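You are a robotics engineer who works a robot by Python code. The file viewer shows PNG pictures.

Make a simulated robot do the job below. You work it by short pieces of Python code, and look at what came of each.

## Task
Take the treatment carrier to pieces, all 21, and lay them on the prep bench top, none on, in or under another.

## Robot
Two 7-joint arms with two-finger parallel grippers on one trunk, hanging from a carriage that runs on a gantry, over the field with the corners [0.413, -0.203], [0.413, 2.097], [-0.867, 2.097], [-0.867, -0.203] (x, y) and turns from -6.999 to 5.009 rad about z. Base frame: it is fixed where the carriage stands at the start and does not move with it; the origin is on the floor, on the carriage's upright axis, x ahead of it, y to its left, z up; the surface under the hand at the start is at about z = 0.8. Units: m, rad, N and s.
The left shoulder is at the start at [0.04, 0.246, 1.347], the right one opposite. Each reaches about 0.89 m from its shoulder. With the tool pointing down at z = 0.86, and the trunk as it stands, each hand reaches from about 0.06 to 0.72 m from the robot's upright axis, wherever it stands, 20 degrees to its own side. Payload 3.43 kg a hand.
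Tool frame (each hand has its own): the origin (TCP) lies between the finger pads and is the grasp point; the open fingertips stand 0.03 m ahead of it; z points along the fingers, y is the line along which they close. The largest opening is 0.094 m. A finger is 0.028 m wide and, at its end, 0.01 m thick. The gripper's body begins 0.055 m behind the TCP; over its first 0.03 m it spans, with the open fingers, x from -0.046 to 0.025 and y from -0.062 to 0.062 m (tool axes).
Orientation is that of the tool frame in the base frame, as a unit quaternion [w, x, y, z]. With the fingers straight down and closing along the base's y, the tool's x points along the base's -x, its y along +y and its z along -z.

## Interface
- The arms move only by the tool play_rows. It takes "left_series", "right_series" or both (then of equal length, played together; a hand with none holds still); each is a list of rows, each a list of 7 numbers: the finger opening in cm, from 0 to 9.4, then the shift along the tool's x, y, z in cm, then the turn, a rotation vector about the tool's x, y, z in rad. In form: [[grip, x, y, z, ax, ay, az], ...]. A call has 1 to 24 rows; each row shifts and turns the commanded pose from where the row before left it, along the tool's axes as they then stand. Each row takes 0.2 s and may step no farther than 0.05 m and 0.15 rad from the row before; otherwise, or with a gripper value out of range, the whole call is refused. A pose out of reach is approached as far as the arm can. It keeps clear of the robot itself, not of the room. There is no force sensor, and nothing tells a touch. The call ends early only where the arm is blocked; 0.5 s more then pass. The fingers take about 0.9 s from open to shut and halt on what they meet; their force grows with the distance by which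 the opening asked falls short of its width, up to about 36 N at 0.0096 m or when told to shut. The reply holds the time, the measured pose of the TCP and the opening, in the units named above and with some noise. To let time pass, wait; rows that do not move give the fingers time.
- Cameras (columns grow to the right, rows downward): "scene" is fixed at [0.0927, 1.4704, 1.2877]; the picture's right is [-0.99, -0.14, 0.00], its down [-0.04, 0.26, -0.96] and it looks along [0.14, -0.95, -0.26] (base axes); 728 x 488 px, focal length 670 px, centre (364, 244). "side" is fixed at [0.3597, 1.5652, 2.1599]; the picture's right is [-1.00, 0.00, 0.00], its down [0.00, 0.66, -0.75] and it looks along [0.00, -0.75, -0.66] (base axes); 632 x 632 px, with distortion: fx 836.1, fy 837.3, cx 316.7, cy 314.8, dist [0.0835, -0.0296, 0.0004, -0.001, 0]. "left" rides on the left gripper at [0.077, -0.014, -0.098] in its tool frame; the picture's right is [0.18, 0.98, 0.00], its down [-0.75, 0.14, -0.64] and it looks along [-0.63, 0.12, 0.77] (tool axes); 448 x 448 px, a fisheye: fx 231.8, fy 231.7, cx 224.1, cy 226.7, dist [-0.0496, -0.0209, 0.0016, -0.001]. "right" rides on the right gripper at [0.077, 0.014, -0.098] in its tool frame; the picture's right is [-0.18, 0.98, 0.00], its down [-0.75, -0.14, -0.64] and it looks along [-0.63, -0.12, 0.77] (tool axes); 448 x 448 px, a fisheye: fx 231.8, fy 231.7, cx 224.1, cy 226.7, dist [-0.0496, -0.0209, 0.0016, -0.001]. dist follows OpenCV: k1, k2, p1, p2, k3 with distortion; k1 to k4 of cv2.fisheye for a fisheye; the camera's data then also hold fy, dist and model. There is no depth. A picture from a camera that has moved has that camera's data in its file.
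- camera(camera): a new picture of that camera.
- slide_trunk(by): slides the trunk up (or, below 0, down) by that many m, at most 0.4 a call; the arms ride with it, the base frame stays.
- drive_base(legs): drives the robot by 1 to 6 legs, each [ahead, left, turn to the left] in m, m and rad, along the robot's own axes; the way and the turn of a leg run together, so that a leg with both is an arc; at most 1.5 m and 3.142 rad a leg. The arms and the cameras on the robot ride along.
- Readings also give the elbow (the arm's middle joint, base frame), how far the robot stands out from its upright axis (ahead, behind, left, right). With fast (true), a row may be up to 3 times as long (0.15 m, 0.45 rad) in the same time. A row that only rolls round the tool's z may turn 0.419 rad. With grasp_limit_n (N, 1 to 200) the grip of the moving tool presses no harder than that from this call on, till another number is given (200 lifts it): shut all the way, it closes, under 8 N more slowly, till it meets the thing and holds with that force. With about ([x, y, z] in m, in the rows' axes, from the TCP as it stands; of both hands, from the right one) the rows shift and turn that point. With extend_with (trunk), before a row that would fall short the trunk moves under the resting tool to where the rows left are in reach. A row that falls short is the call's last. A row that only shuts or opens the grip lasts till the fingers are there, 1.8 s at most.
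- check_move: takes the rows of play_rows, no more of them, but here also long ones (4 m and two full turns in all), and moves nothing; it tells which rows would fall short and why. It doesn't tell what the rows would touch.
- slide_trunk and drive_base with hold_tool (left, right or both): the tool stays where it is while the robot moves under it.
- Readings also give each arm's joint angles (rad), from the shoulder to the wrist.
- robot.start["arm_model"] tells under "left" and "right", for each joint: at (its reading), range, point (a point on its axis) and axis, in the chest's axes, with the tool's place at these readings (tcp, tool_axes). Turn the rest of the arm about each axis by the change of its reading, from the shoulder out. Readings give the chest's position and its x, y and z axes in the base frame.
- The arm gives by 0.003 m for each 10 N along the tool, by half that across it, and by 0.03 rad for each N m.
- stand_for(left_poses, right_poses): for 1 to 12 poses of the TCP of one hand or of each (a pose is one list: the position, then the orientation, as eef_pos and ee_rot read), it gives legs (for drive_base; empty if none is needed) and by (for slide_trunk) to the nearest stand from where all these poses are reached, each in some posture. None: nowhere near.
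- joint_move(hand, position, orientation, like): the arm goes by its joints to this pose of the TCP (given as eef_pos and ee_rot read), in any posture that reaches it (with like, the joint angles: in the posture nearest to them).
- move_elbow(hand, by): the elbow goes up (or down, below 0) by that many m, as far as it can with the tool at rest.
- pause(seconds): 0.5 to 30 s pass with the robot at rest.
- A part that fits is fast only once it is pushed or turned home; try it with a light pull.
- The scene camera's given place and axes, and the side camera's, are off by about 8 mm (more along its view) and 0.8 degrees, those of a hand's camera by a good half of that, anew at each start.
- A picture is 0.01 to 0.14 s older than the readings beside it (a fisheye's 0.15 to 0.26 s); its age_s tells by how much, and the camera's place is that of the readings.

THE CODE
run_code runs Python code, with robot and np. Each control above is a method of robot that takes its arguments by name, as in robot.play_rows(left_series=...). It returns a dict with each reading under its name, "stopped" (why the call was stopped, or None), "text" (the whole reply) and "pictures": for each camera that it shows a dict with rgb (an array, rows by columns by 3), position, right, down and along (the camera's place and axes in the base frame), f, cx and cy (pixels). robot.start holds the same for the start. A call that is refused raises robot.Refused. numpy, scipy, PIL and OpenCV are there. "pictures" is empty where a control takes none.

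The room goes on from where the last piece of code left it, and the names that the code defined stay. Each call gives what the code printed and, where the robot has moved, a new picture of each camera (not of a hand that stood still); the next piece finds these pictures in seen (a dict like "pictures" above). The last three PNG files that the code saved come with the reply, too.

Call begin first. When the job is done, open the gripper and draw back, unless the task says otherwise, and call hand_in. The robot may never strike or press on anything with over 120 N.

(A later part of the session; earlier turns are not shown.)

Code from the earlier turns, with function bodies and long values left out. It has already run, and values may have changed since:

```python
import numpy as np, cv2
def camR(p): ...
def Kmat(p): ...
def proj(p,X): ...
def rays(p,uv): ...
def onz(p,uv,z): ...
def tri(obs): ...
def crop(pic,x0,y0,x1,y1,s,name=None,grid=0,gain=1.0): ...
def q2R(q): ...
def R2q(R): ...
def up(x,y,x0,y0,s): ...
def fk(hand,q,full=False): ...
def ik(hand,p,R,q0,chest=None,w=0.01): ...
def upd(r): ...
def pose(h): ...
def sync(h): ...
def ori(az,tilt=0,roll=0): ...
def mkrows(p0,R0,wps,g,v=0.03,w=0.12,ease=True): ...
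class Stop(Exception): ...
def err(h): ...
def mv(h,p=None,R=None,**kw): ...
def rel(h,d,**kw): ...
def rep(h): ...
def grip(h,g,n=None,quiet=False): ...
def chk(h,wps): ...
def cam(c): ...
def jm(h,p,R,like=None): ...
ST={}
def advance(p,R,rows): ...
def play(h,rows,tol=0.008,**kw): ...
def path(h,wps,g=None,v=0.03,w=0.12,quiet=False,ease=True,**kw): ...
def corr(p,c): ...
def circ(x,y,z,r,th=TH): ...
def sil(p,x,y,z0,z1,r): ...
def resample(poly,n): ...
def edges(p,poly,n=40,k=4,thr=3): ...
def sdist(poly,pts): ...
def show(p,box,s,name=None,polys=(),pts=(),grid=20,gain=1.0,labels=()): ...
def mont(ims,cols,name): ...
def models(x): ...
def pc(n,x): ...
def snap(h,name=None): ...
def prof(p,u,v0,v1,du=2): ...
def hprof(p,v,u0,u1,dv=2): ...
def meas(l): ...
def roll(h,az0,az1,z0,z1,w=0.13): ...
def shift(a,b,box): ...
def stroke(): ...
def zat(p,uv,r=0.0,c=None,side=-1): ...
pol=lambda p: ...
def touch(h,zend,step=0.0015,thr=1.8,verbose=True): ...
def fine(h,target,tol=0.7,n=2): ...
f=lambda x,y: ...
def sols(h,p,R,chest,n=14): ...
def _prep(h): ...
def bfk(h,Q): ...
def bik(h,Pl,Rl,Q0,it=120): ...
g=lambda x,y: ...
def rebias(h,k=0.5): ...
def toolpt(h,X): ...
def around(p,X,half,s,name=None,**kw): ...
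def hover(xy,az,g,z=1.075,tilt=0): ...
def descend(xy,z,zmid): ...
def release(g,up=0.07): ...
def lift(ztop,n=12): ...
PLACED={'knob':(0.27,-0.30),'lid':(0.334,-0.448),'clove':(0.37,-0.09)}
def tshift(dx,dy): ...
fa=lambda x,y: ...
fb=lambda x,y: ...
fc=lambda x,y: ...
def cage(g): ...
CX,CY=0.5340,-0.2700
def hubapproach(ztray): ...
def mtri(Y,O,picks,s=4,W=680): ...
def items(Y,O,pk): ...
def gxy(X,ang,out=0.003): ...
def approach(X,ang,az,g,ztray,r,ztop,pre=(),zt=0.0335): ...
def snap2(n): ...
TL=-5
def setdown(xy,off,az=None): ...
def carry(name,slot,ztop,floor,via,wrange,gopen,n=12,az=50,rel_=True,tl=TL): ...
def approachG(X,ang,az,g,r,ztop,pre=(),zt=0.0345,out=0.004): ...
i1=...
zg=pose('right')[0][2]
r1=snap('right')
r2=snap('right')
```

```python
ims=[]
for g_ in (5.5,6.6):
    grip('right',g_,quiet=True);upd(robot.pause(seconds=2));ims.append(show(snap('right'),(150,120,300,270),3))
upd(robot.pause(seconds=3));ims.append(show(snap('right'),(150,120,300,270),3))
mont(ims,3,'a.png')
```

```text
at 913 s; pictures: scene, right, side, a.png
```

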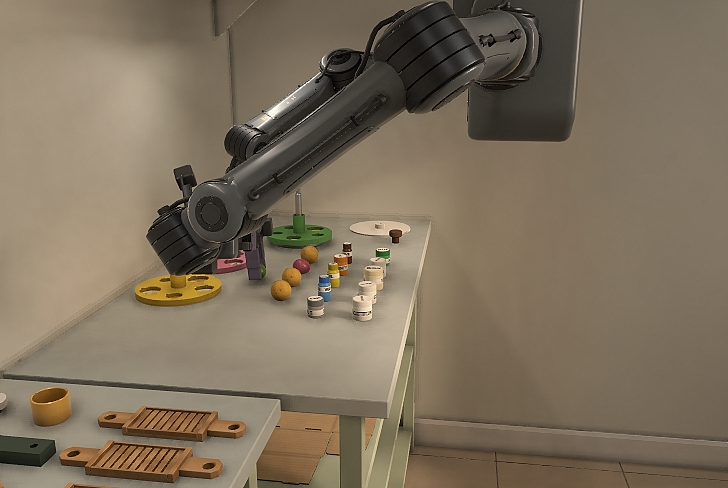

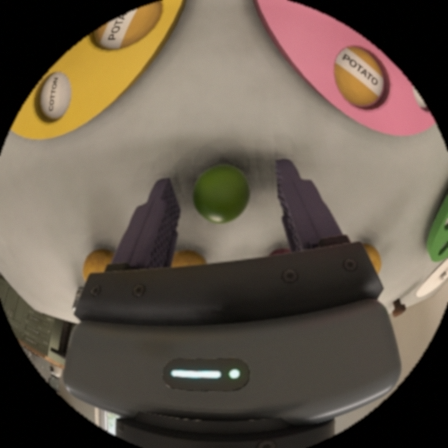

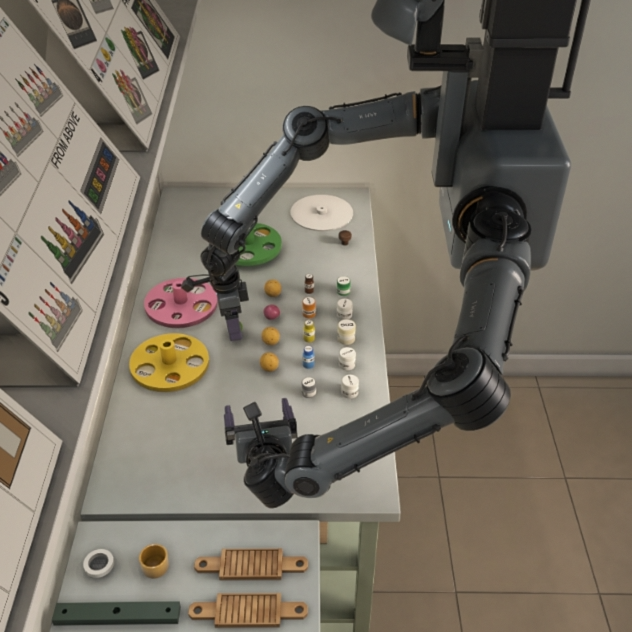

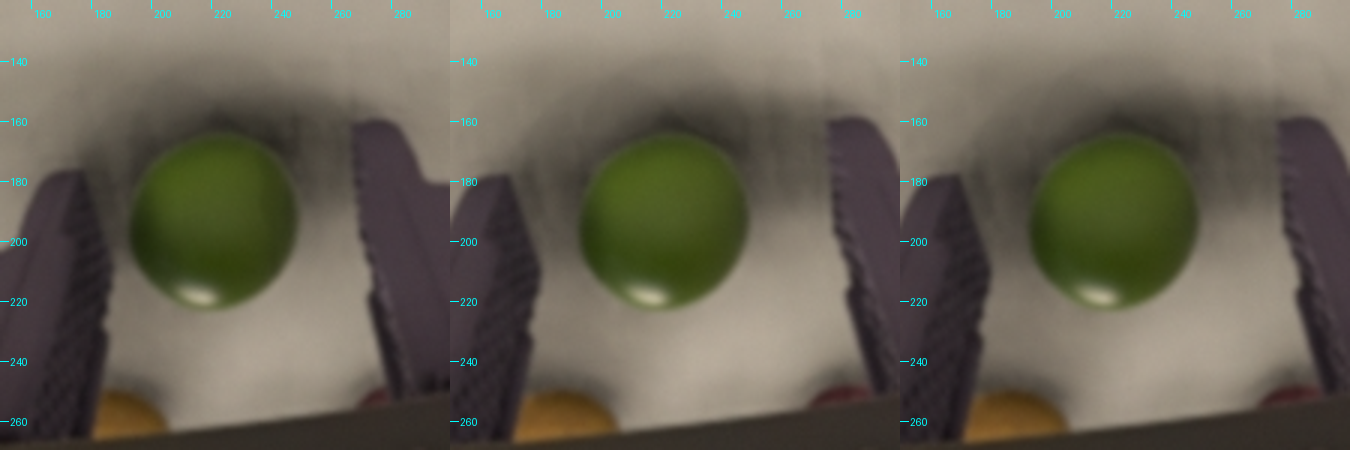

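```python
rel('right',[0,0,0.08],v=0.015,quiet=True);rebias('right')
c=np.array(ST['chest position'])
T=[(az,p) for az in (30,45,60) for p in [(0.55,0.37,0.846),(0.55,0.37,0.93)]]
Q,m,el=bik('right',np.array([t[1] for t in T])-c,np.array([ori(t[0],62) for t in T]),np.tile([1.2,0.1,-2.0,1.0,0,-0.6,-1.2],(len(T),1)))
for t,q,mm,e in zip(T,Q,m,el): print(t,round(mm,2),q.round(2),(e+c).round(2))
path('right',[((0.47,-0.02,1.0),ori(10,10)),((0.43,-0.12,1.0),ori(10,28)),((0.41,-0.24,0.96),ori(0,55))],w=0.145)
hubapproach(0.830)
```

```text
(30, (0.55, 0.37, 0.846)) 0.26 [ 0.83 -0.14 -1.71  0.99  0.27 -0.67 -1.95] [ 0.28 -0.02  1.07]
(30, (0.55, 0.37, 0.93)) 0.36 [ 0.97 -0.05 -1.67  1.27  0.13 -0.86 -1.86] [ 0.32 -0.05  1.11]
(45, (0.55, 0.37, 0.846)) 0.35 [ 0.85 -0.05 -1.64  1.03  0.11 -0.41 -2.04] [ 0.29 -0.05  1.07]
(45, (0.55, 0.37, 0.93)) 0.44 [ 0.98  0.04 -1.61  1.3  -0.02 -0.58 -1.93] [ 0.32 -0.08  1.11]
(60, (0.55, 0.37, 0.846)) 0.38 [ 0.91 -0.02 -1.64  0.97 -0.05 -0.12 -2.08] [ 0.31 -0.06  1.09]
(60, (0.55, 0.37, 0.93)) 0.47 [ 1.04  0.07 -1.61  1.24 -0.16 -0.27 -1.97] [ 0.33 -0.09  1.13]
right t 919.3 p [ 0.4099 -0.2389  0.9588] err mm [-0.1  1.1 -1.2] deg [-0.05 -0.18 -0.15] open 0.0658 q [ 1.45  1.61 -2.34  2.29  0.35 -0.65 -1.82]
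right t 924.0 p [ 0.5343 -0.2678  0.8621] err mm [0.3 2.2 0.1] deg [0.22 0.02 0.03] open 0.0598 q [ 1.1   1.18 -2.09  1.7   0.53 -0.49 -1.63]
[0.1679, -0.4017, 1.2114] [0.573, 0.094, 0.638, 0.623]
at 924 s; pictures: scene, right, side, a.png
```

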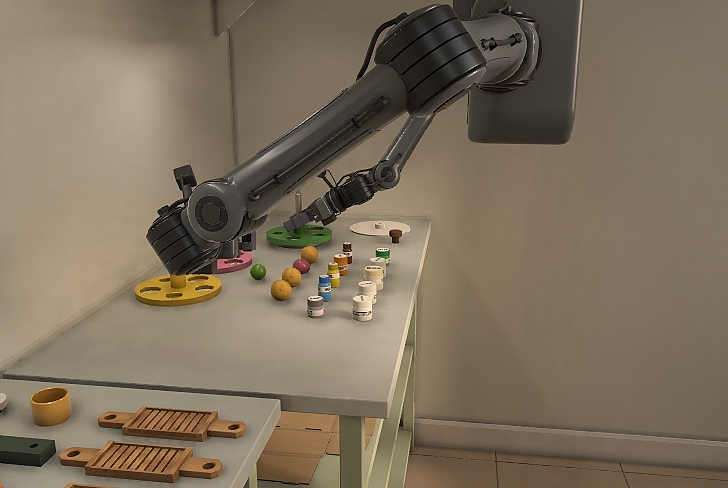

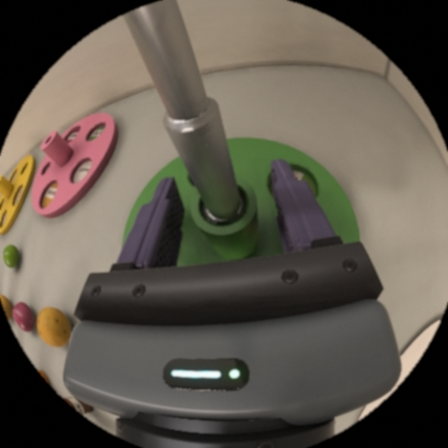

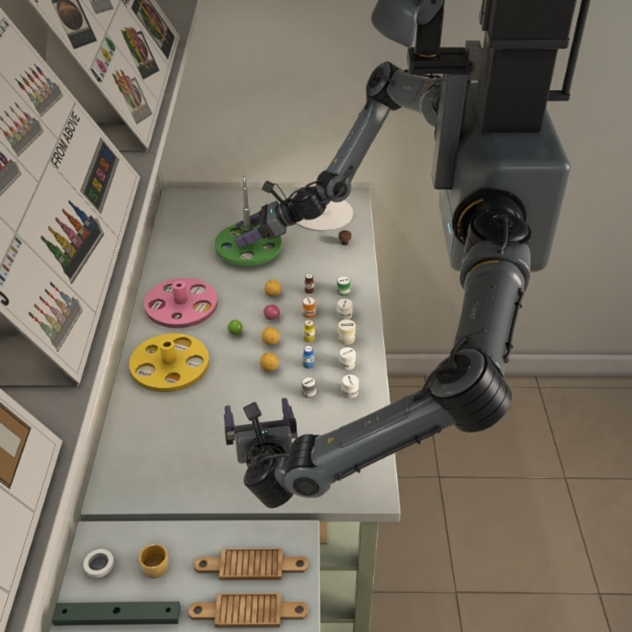

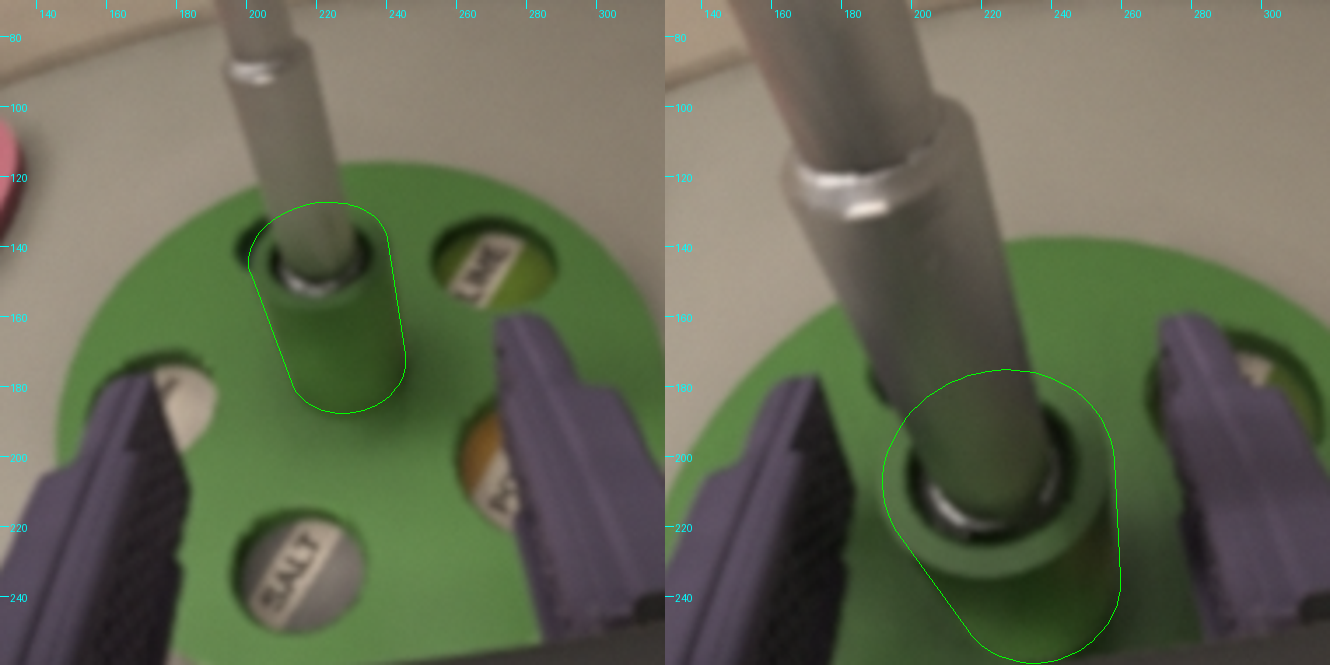

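```python
rel('right',[0,-0.0013,0],v=0.003)
grip('right',0,n=30);zg=pose('right')[0][2]
ims=[]
for dz,v in ((0.008,0.002),(0.025,0.004)):
    rel('right',[0,0,dz],v=v);ims.append(show(snap('right'),(130,70,320,260),2.4));ims.append(show(cam('scene'),(250,190,350,265),5))
    assert np.abs(err('right')[0]).max()<4.5
mont(ims,2,'a.png')
```

```text
right t 924.5 p [ 0.5342 -0.2721  0.8608] err mm [ 0.2 -0.8 -1.2] deg [0.22 0.02 0.03] open 0.0598 q [ 1.1   1.18 -2.09  1.69  0.53 -0.49 -1.63]
right t 925.9 p [ 0.5342 -0.272   0.8607] err mm [ 0.2 -0.7 -1.3] deg [-0.03  0.02  0.01] open 0.0363 q [ 1.1   1.18 -2.09  1.69  0.53 -0.49 -1.63]
right t 927.1 p [ 0.535  -0.2697  0.8696] err mm [ 1.   1.6 -0.4] deg [0.07 0.02 0.07] open 0.0365 q [ 1.11  1.2  -2.08  1.72  0.51 -0.49 -1.64]
right t 929.2 p [ 0.5352 -0.2709  0.8947] err mm [ 1.2  0.4 -0.3] deg [0.07 0.02 0.07] open 0.0365 q [ 1.15  1.25 -2.06  1.79  0.45 -0.51 -1.65]
at 929 s; pictures: scene, right, side, a.png
```

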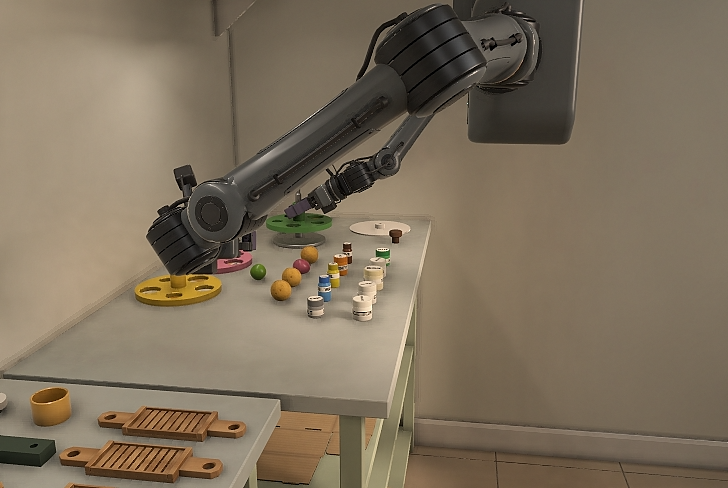

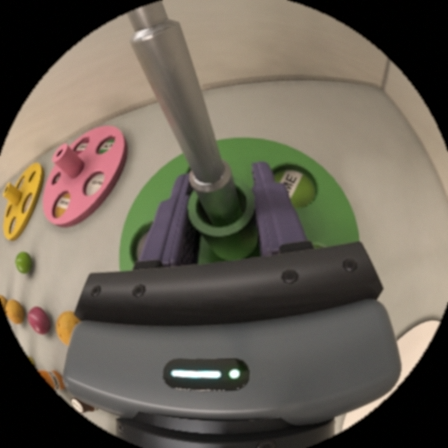

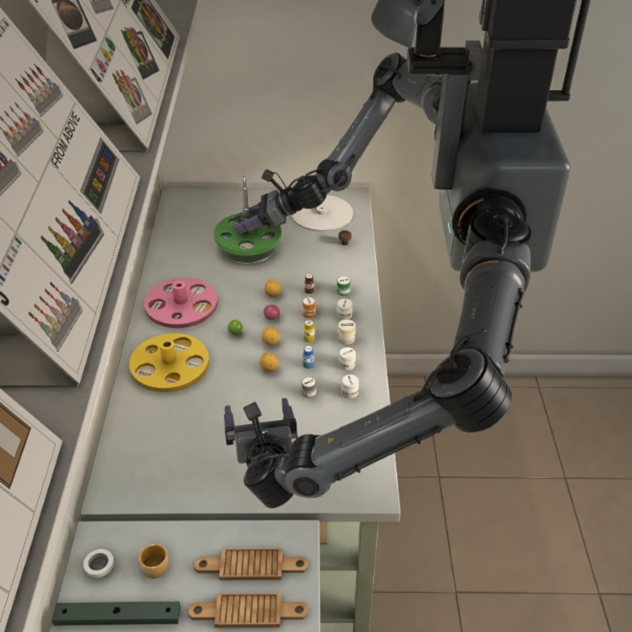

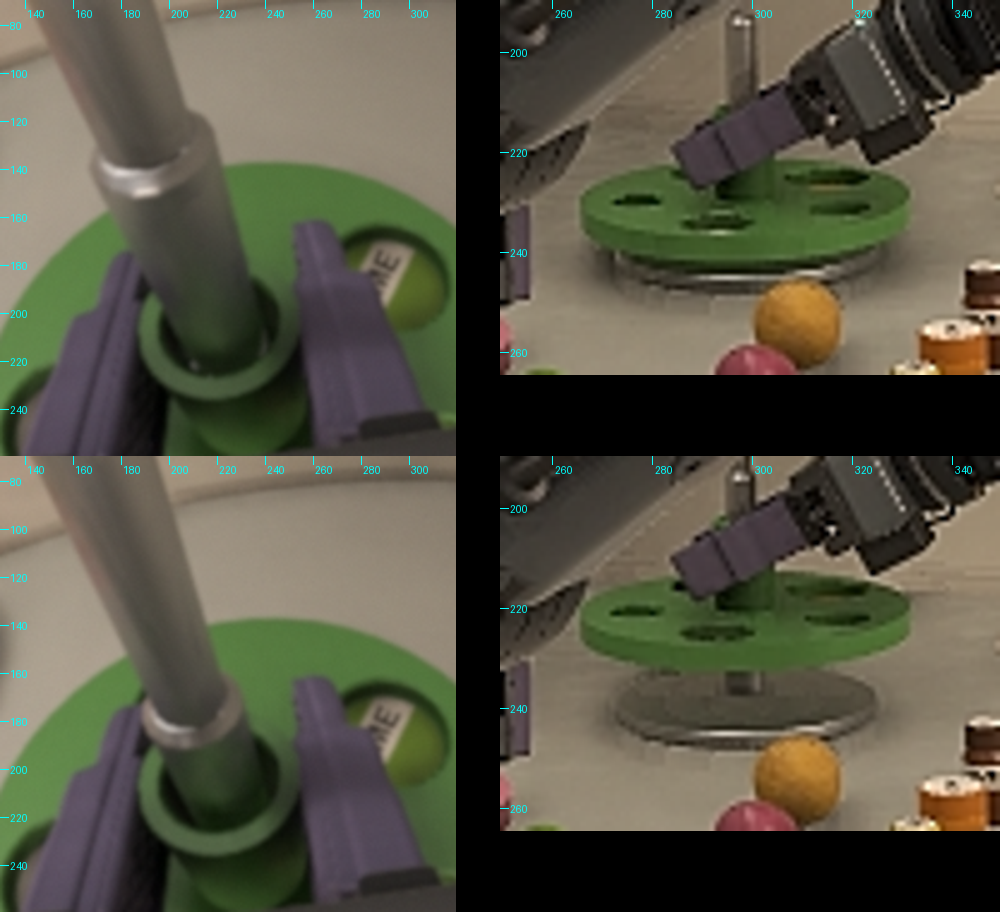

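```python
ims=[]
for dz,v in ((0.04,0.005),(0.06,0.007),(0.06,0.008),(0.05,0.008)):
    rel('right',[0,0,dz],v=v);ims.append(show(snap('right'),(130,70,320,260),2.2))
    assert np.abs(err('right')[0]).max()<4.5
l=snap('left');ims.append(around(l,(CX,CY,0.96),46,4.5))
mont(ims,3,'a.png')
mv('left',(0.40,0.62,1.12),ori(-75,50));print(ST['left_elbow'])
```

```text
right t 931.4 p [ 0.5347 -0.2713  0.9356] err mm [0.7 0.  0.6] deg [ 0.03  0.02 -0.08] open 0.0365 q [ 1.22  1.34 -2.01  1.89  0.34 -0.52 -1.65]
right t 933.9 p [ 0.535  -0.2718  0.9937] err mm [ 1.  -0.5 -1.3] deg [0.07 0.02 0.07] open 0.0365 q [ 1.3   1.45 -1.92  2.01  0.14 -0.55 -1.61]
right t 936.2 p [ 0.5344 -0.27    1.0547] err mm [ 0.4  1.3 -0.3] deg [ 0.03  0.02 -0.08] open 0.0365 q [ 1.39  1.53 -1.8   2.11 -0.09 -0.56 -1.51]
right t 938.4 p [ 0.5337 -0.2701  1.1065] err mm [-0.3  1.2  1.5] deg [0.07 0.02 0.07] open 0.0365 q [ 1.47  1.58 -1.69  2.16 -0.32 -0.55 -1.4 ]
left t 940.3 p [0.3975 0.6169 1.1203] err mm [-2.5 -3.1  0.3] deg [ 0.17 -0.36  0.15] open 0.0941 q [ 2.13  1.65 -2.04  1.64 -1.36  0.79 -2.74]
[0.0557, 0.7342, 1.2928]
at 940 s; pictures: scene, right, left, side, a.png
```

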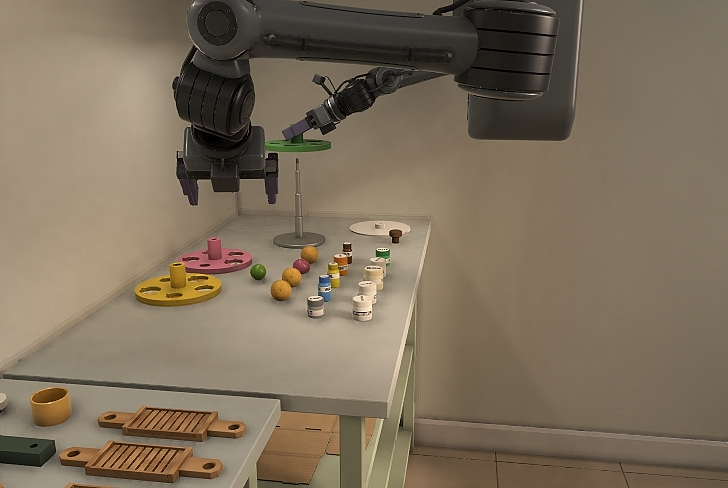

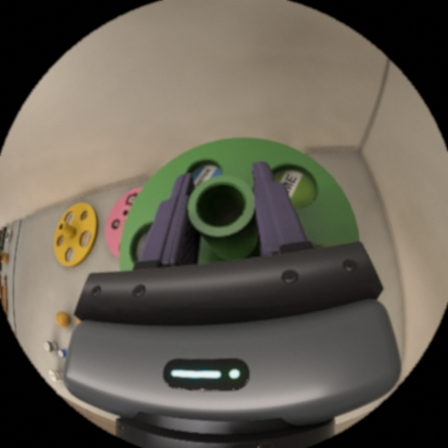

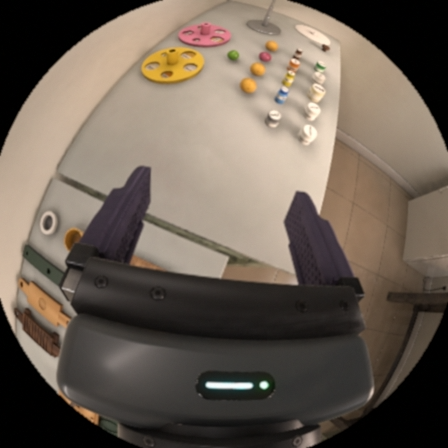

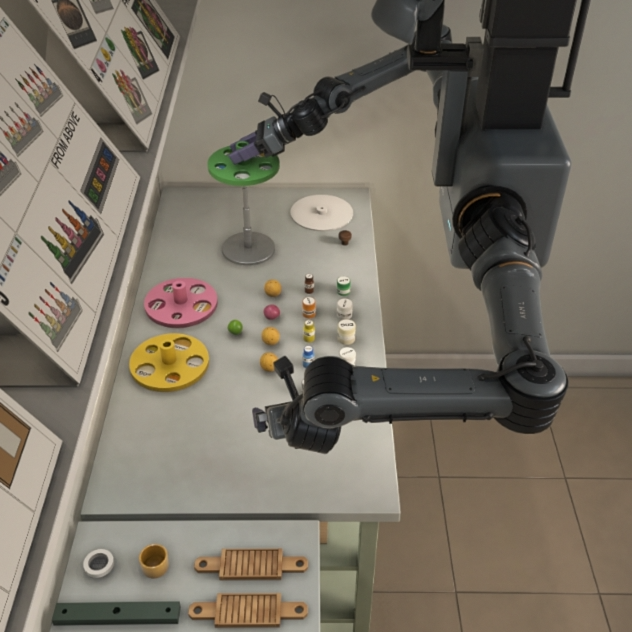

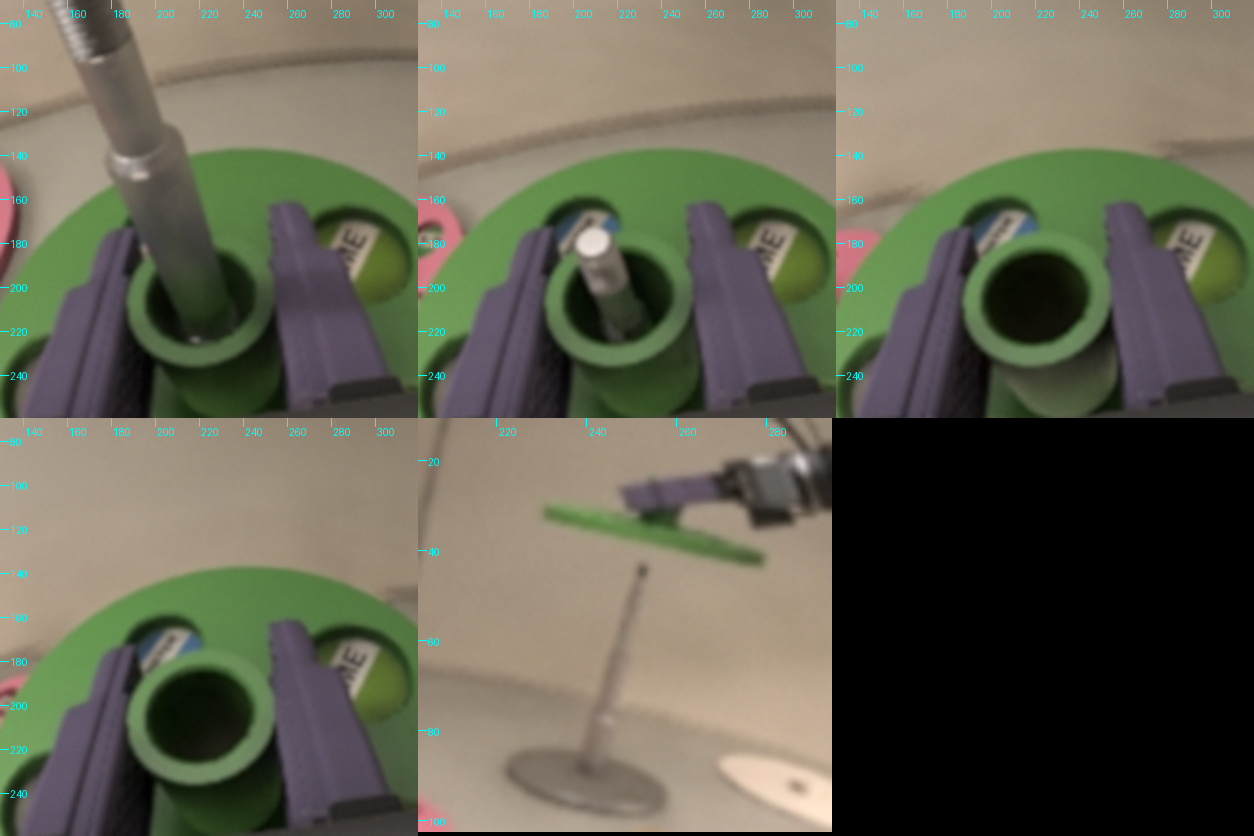

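```python
s=cam('scene');i0=show(s,(250,115,350,260),6)
path('right',[((0.56,-0.05,1.10),ori(10,62)),((0.56,0.22,1.0),ori(35,62)),((0.55,0.38,0.93),ori(50,62))],v=0.025);print(ST['right_elbow'])
s=cam('scene');i1=around(s,pose('right')[0],70,6)
mont([i0,i1],2,'a.png')
```

```text
right t 948.0 p [0.5514 0.3794 0.9295] err mm [ 1.4 -0.6 -0.5] deg [-0.12 -0.14  0.15] open 0.0365 q [ 1.2  -0.02 -1.89  1.24 -0.01 -0.46 -1.63]
[0.3505, -0.065, 1.1706]
at 948 s; pictures: scene, right, side, a.png
```

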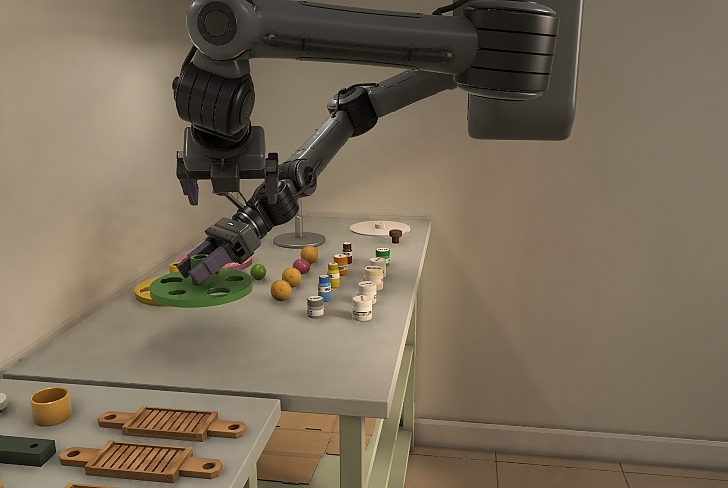

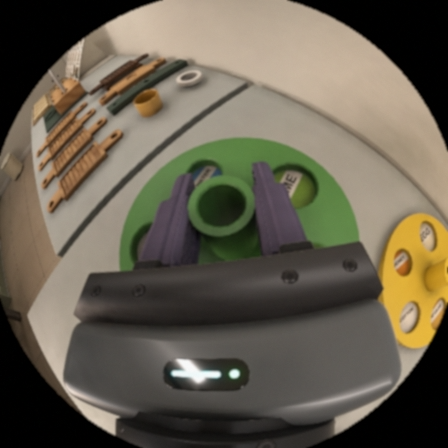

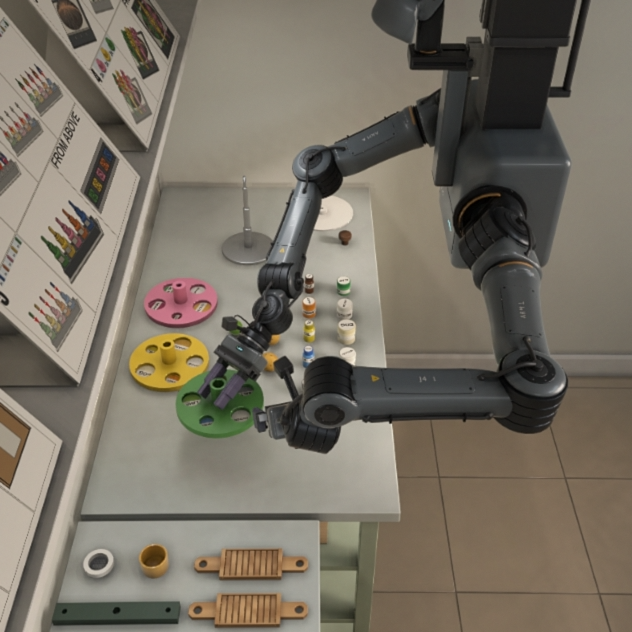

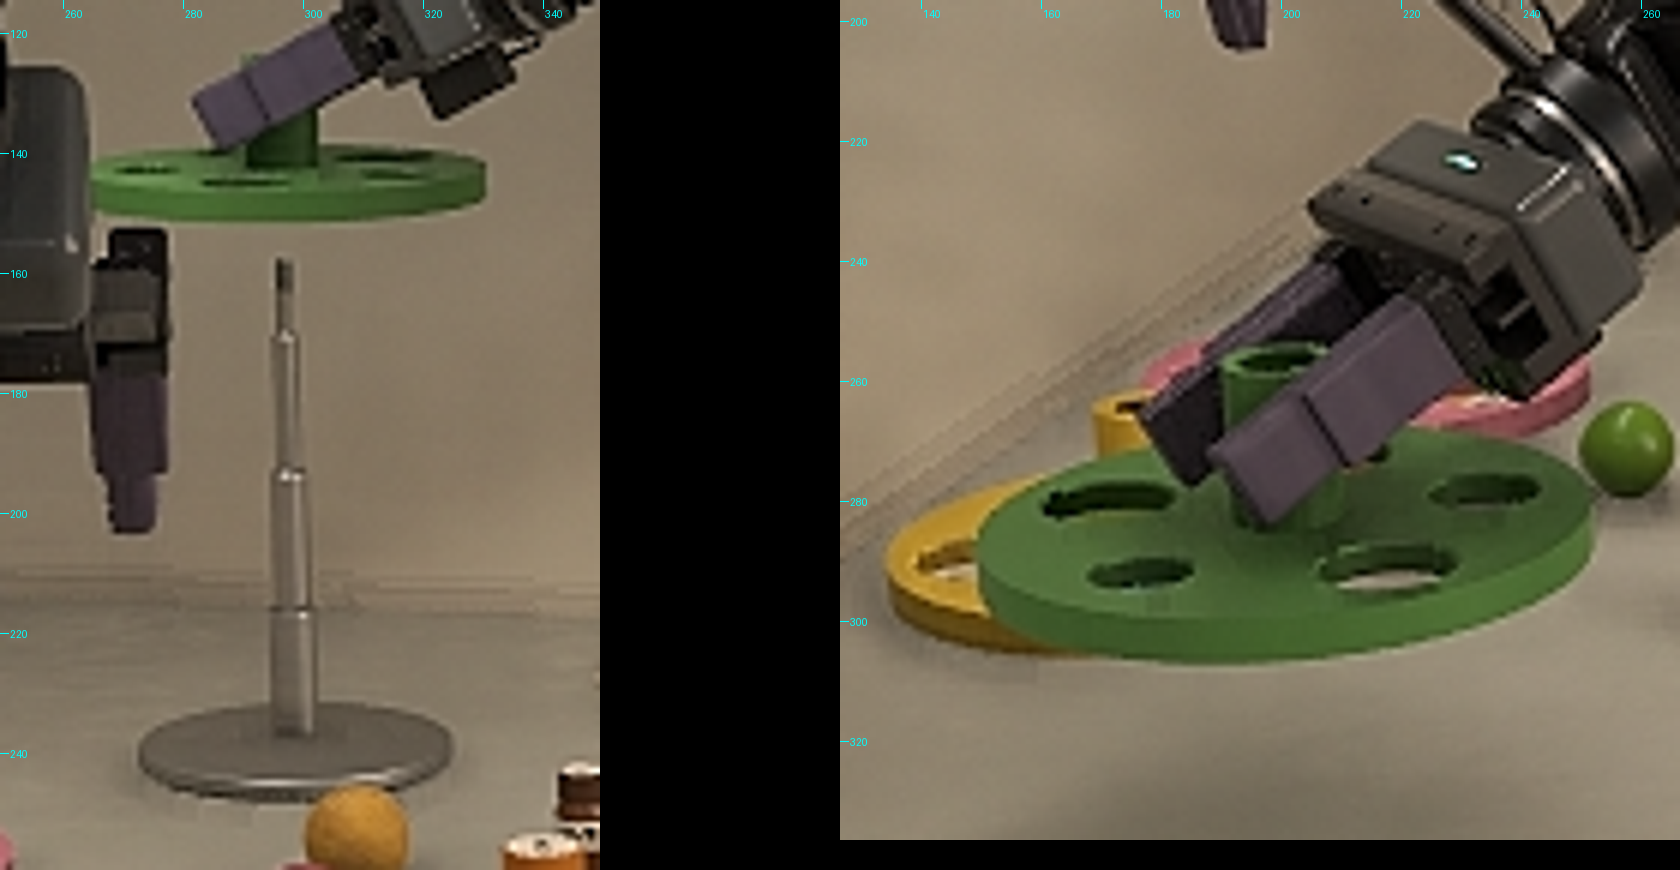

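```python
off=zg-0.816
setdown((0.55,0.38),off)
assert pose('right')[0][2]-0.8-off<0.003
release(6.2,up=0.09);PLACED['green']=(0.55,0.38)
```

```text
[(0.8482, 0.847), (0.8467, 0.8476), (0.8452, 0.8476), (0.8437, 0.8476)] contact offset 0.0476 expected 0.0447 open 0.0365
right t 954.5 p [0.5505 0.379  0.8461] err mm [ 0.5 -1.  -0.8] deg [ 0.09  0.03 -0.01] open 0.0626 q [ 1.04 -0.12 -1.98  0.96  0.13 -0.32 -1.69]
at 956 s; pictures: scene, right, side
```

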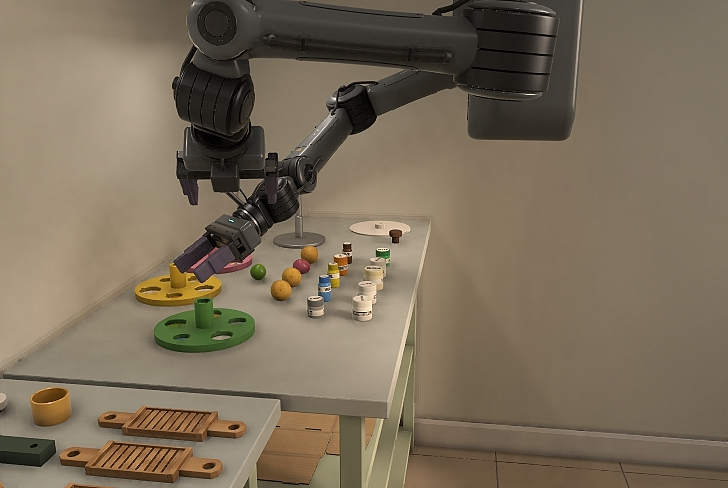

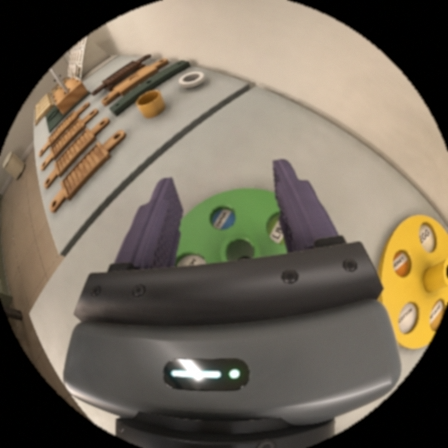

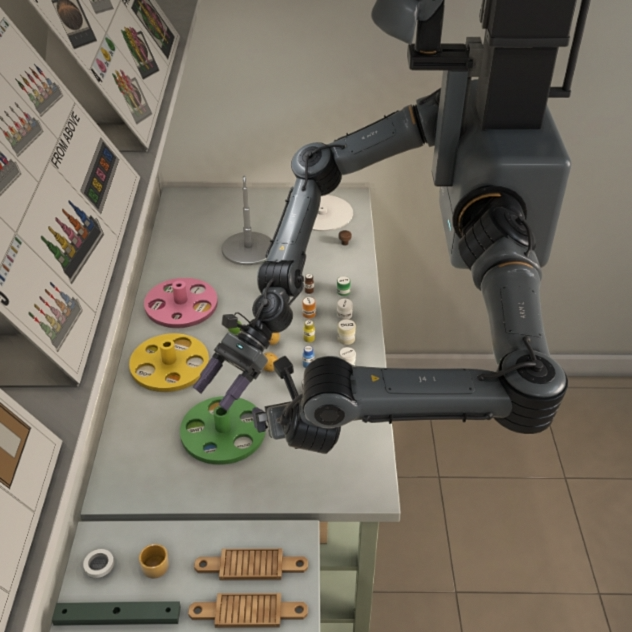

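```python
path('right',[((0.52,0.25,1.05),ori(35,45)),((0.46,0.06,1.12),ori(0,10))],g=9.4,w=0.145)
a=snap2('f1');show(a,(60,0,400,260),4,'a.png',grid=0)
r=upd(robot.drive_base(legs=[[-0.3,0,0]]));print(r['stopped']);upd(robot.pause(seconds=5));sync('left');sync('right')
d=cam('side');s=cam('scene')
show(d,(100,160,410,480),3.5,'b.png',grid=0);show(s,(120,140,440,370),4,'c.png',grid=0,gain=1.2)
print(ST['text'])
```

```text
right t 960.5 p [0.4586 0.0612 1.1195] err mm [-1.4  1.2 -0.5] deg [-0.09 -0.33 -0.24] open 0.0939 q [ 2.05  0.4  -1.89  1.95 -1.28  0.19 -0.04]
None
time: 968.4
left_eef_pos: [0.1133, 0.6187, 1.1193]
left_ee_rot: [0.257, 0.716, -0.556, 0.335]
left_opening: 0.0941
left_joint angles: [2.136, 1.646, -2.04, 1.642, -1.361, 0.792, -2.74]
left_elbow: [-0.2283, 0.7351, 1.2928]
right_eef_pos: [0.1699, 0.0626, 1.12]
right_ee_rot: [0.001, 0.996, -0.004, 0.088]
right_opening: 0.0939
right_joint angles: [2.053, 0.396, -1.892, 1.951, -1.283, 0.188, -0.042]
right_elbow: [0.0375, -0.2028, 1.4416]
trunk travel left (down, up): [-0.454, 0.327]
robot x, y, heading: [-0.29, 0.1503, -0.017]
stands out: [0.543, 0.094, 0.668, 0.419]
chest position: [-0.2882, 0.1513, 1.3012]
chest axes: [[0.9999, -0.0165, 0.0], [0.0165, 0.9999, 0.0], [0.0, 0.0, 1.0]]
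at 968 s; pictures: scene, right, left, side, a.png, b.png, c.png
```

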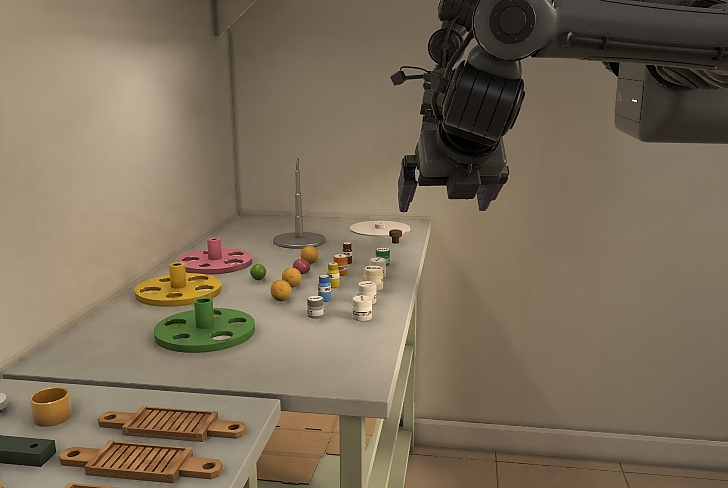

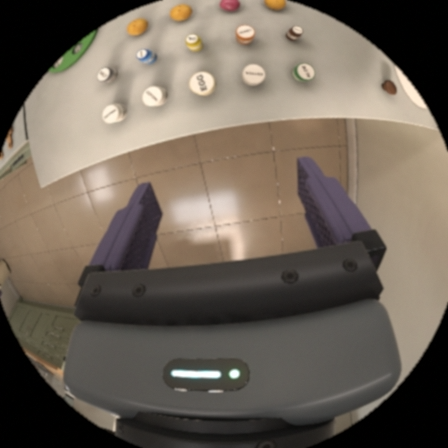

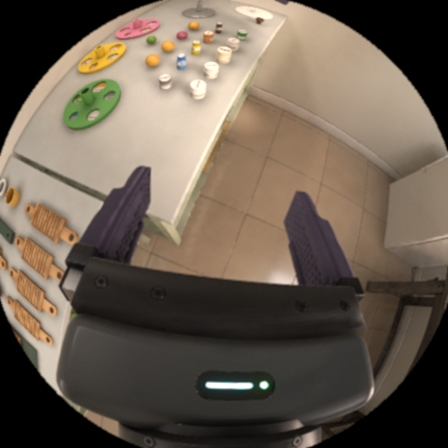

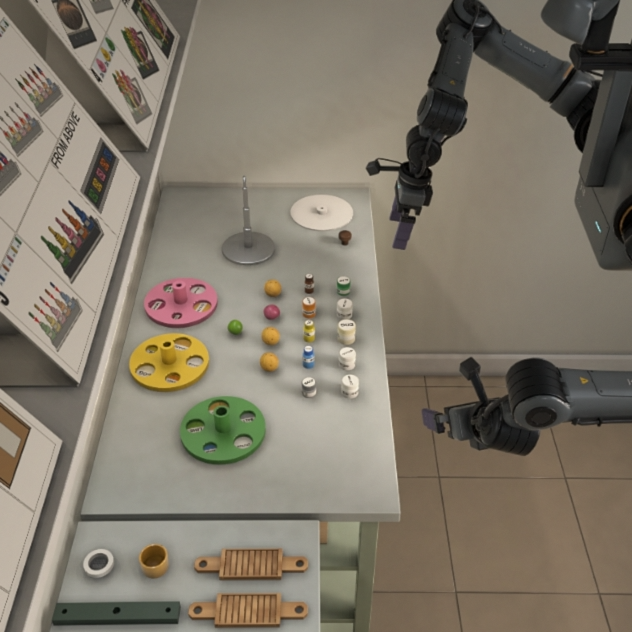

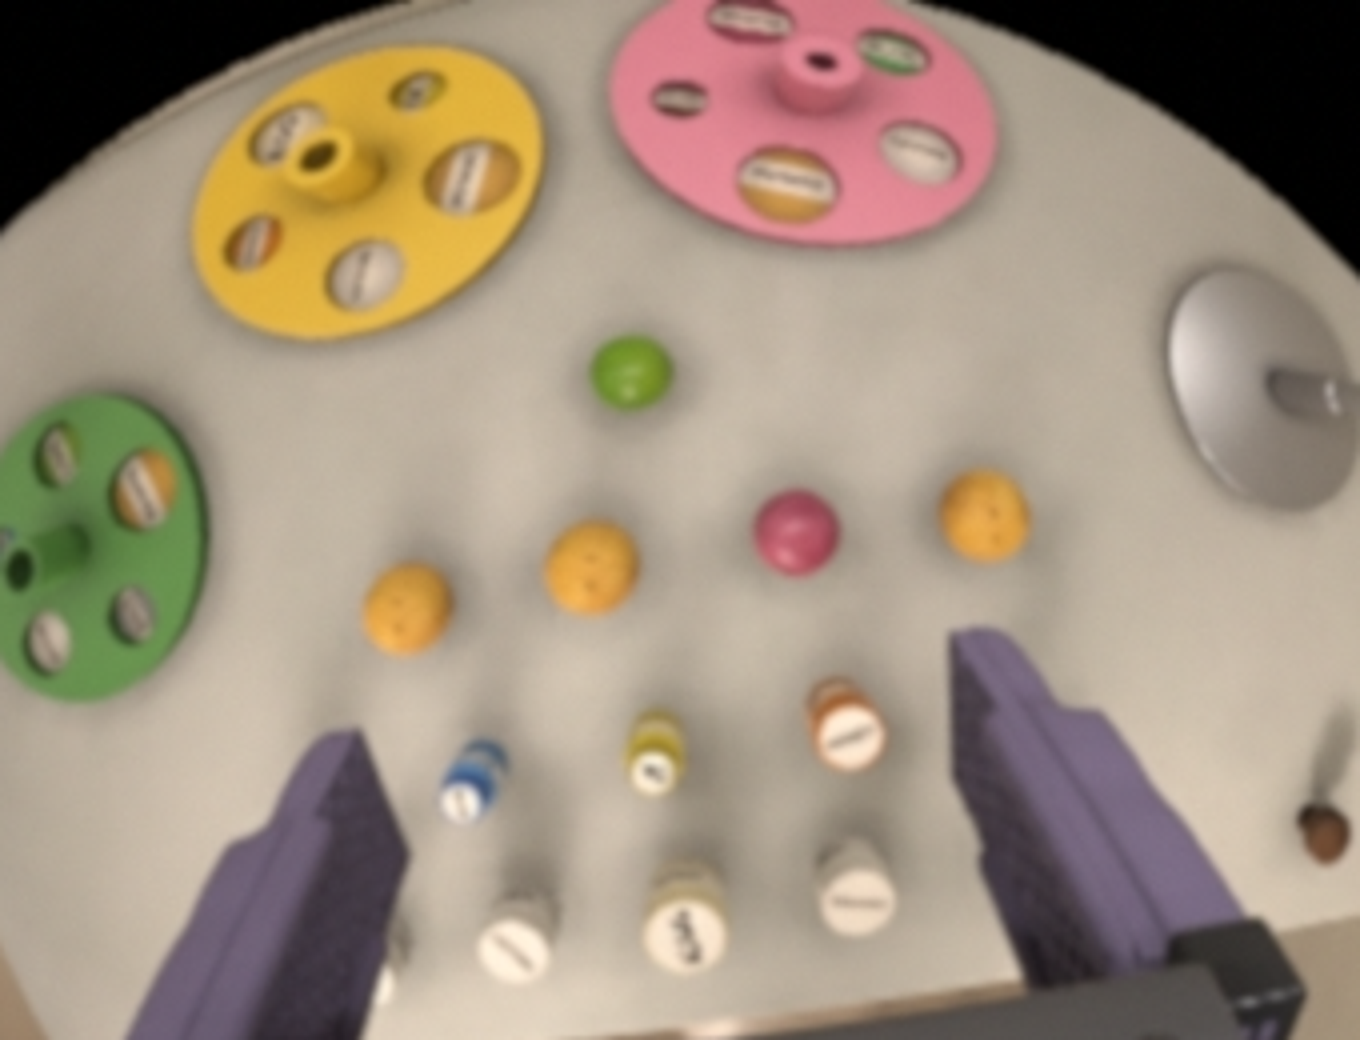

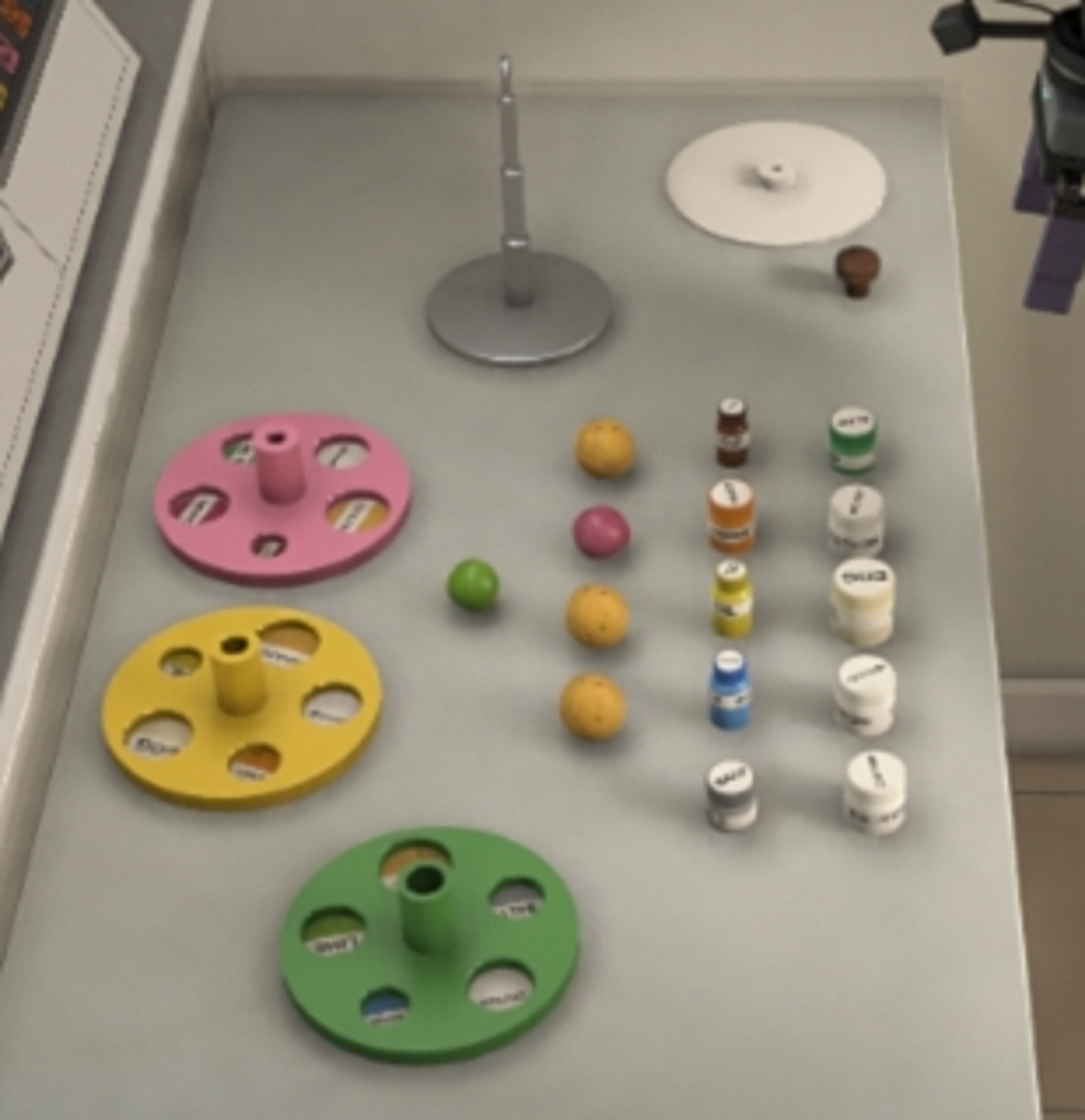

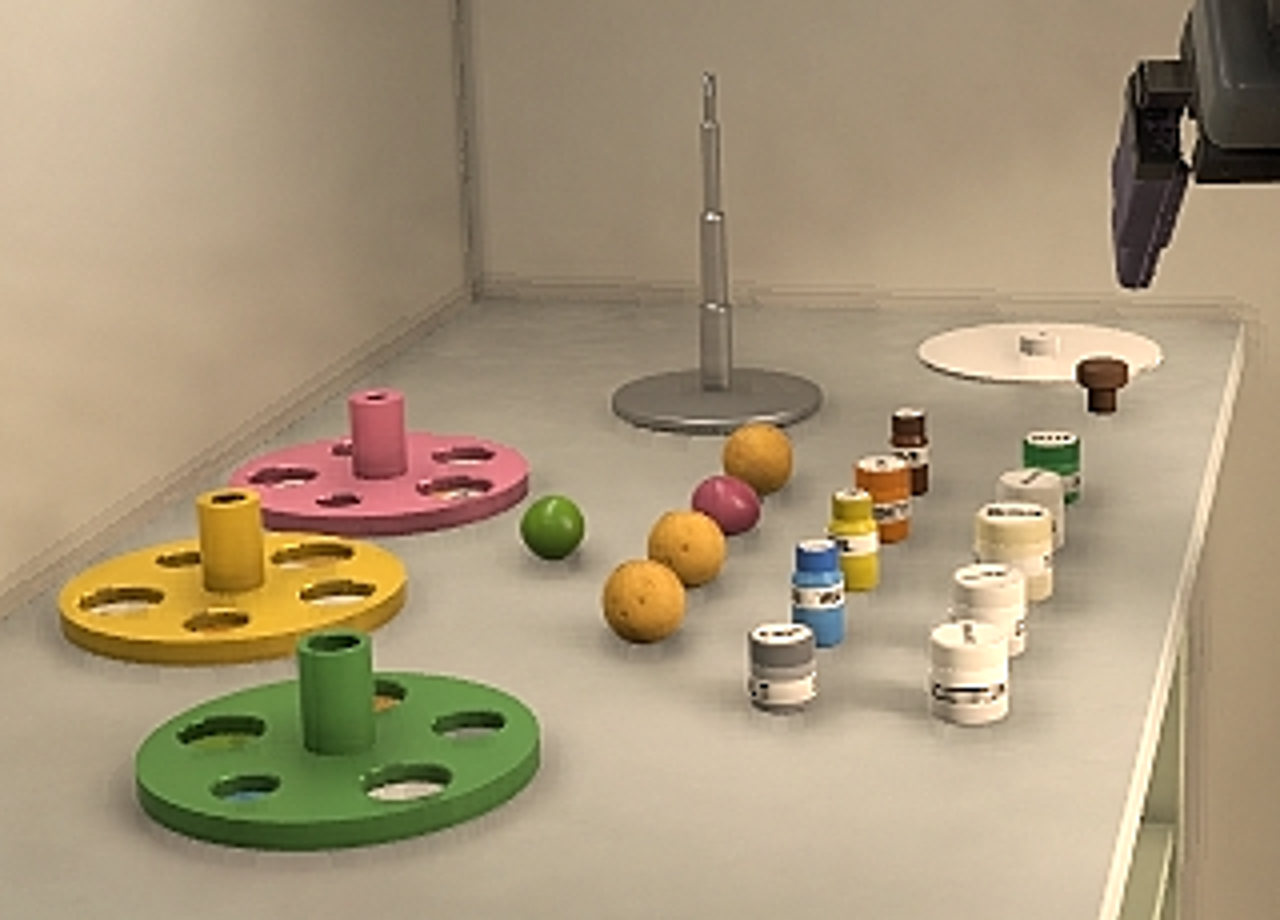

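Request:
hand_in()

```text
Handed in.
```

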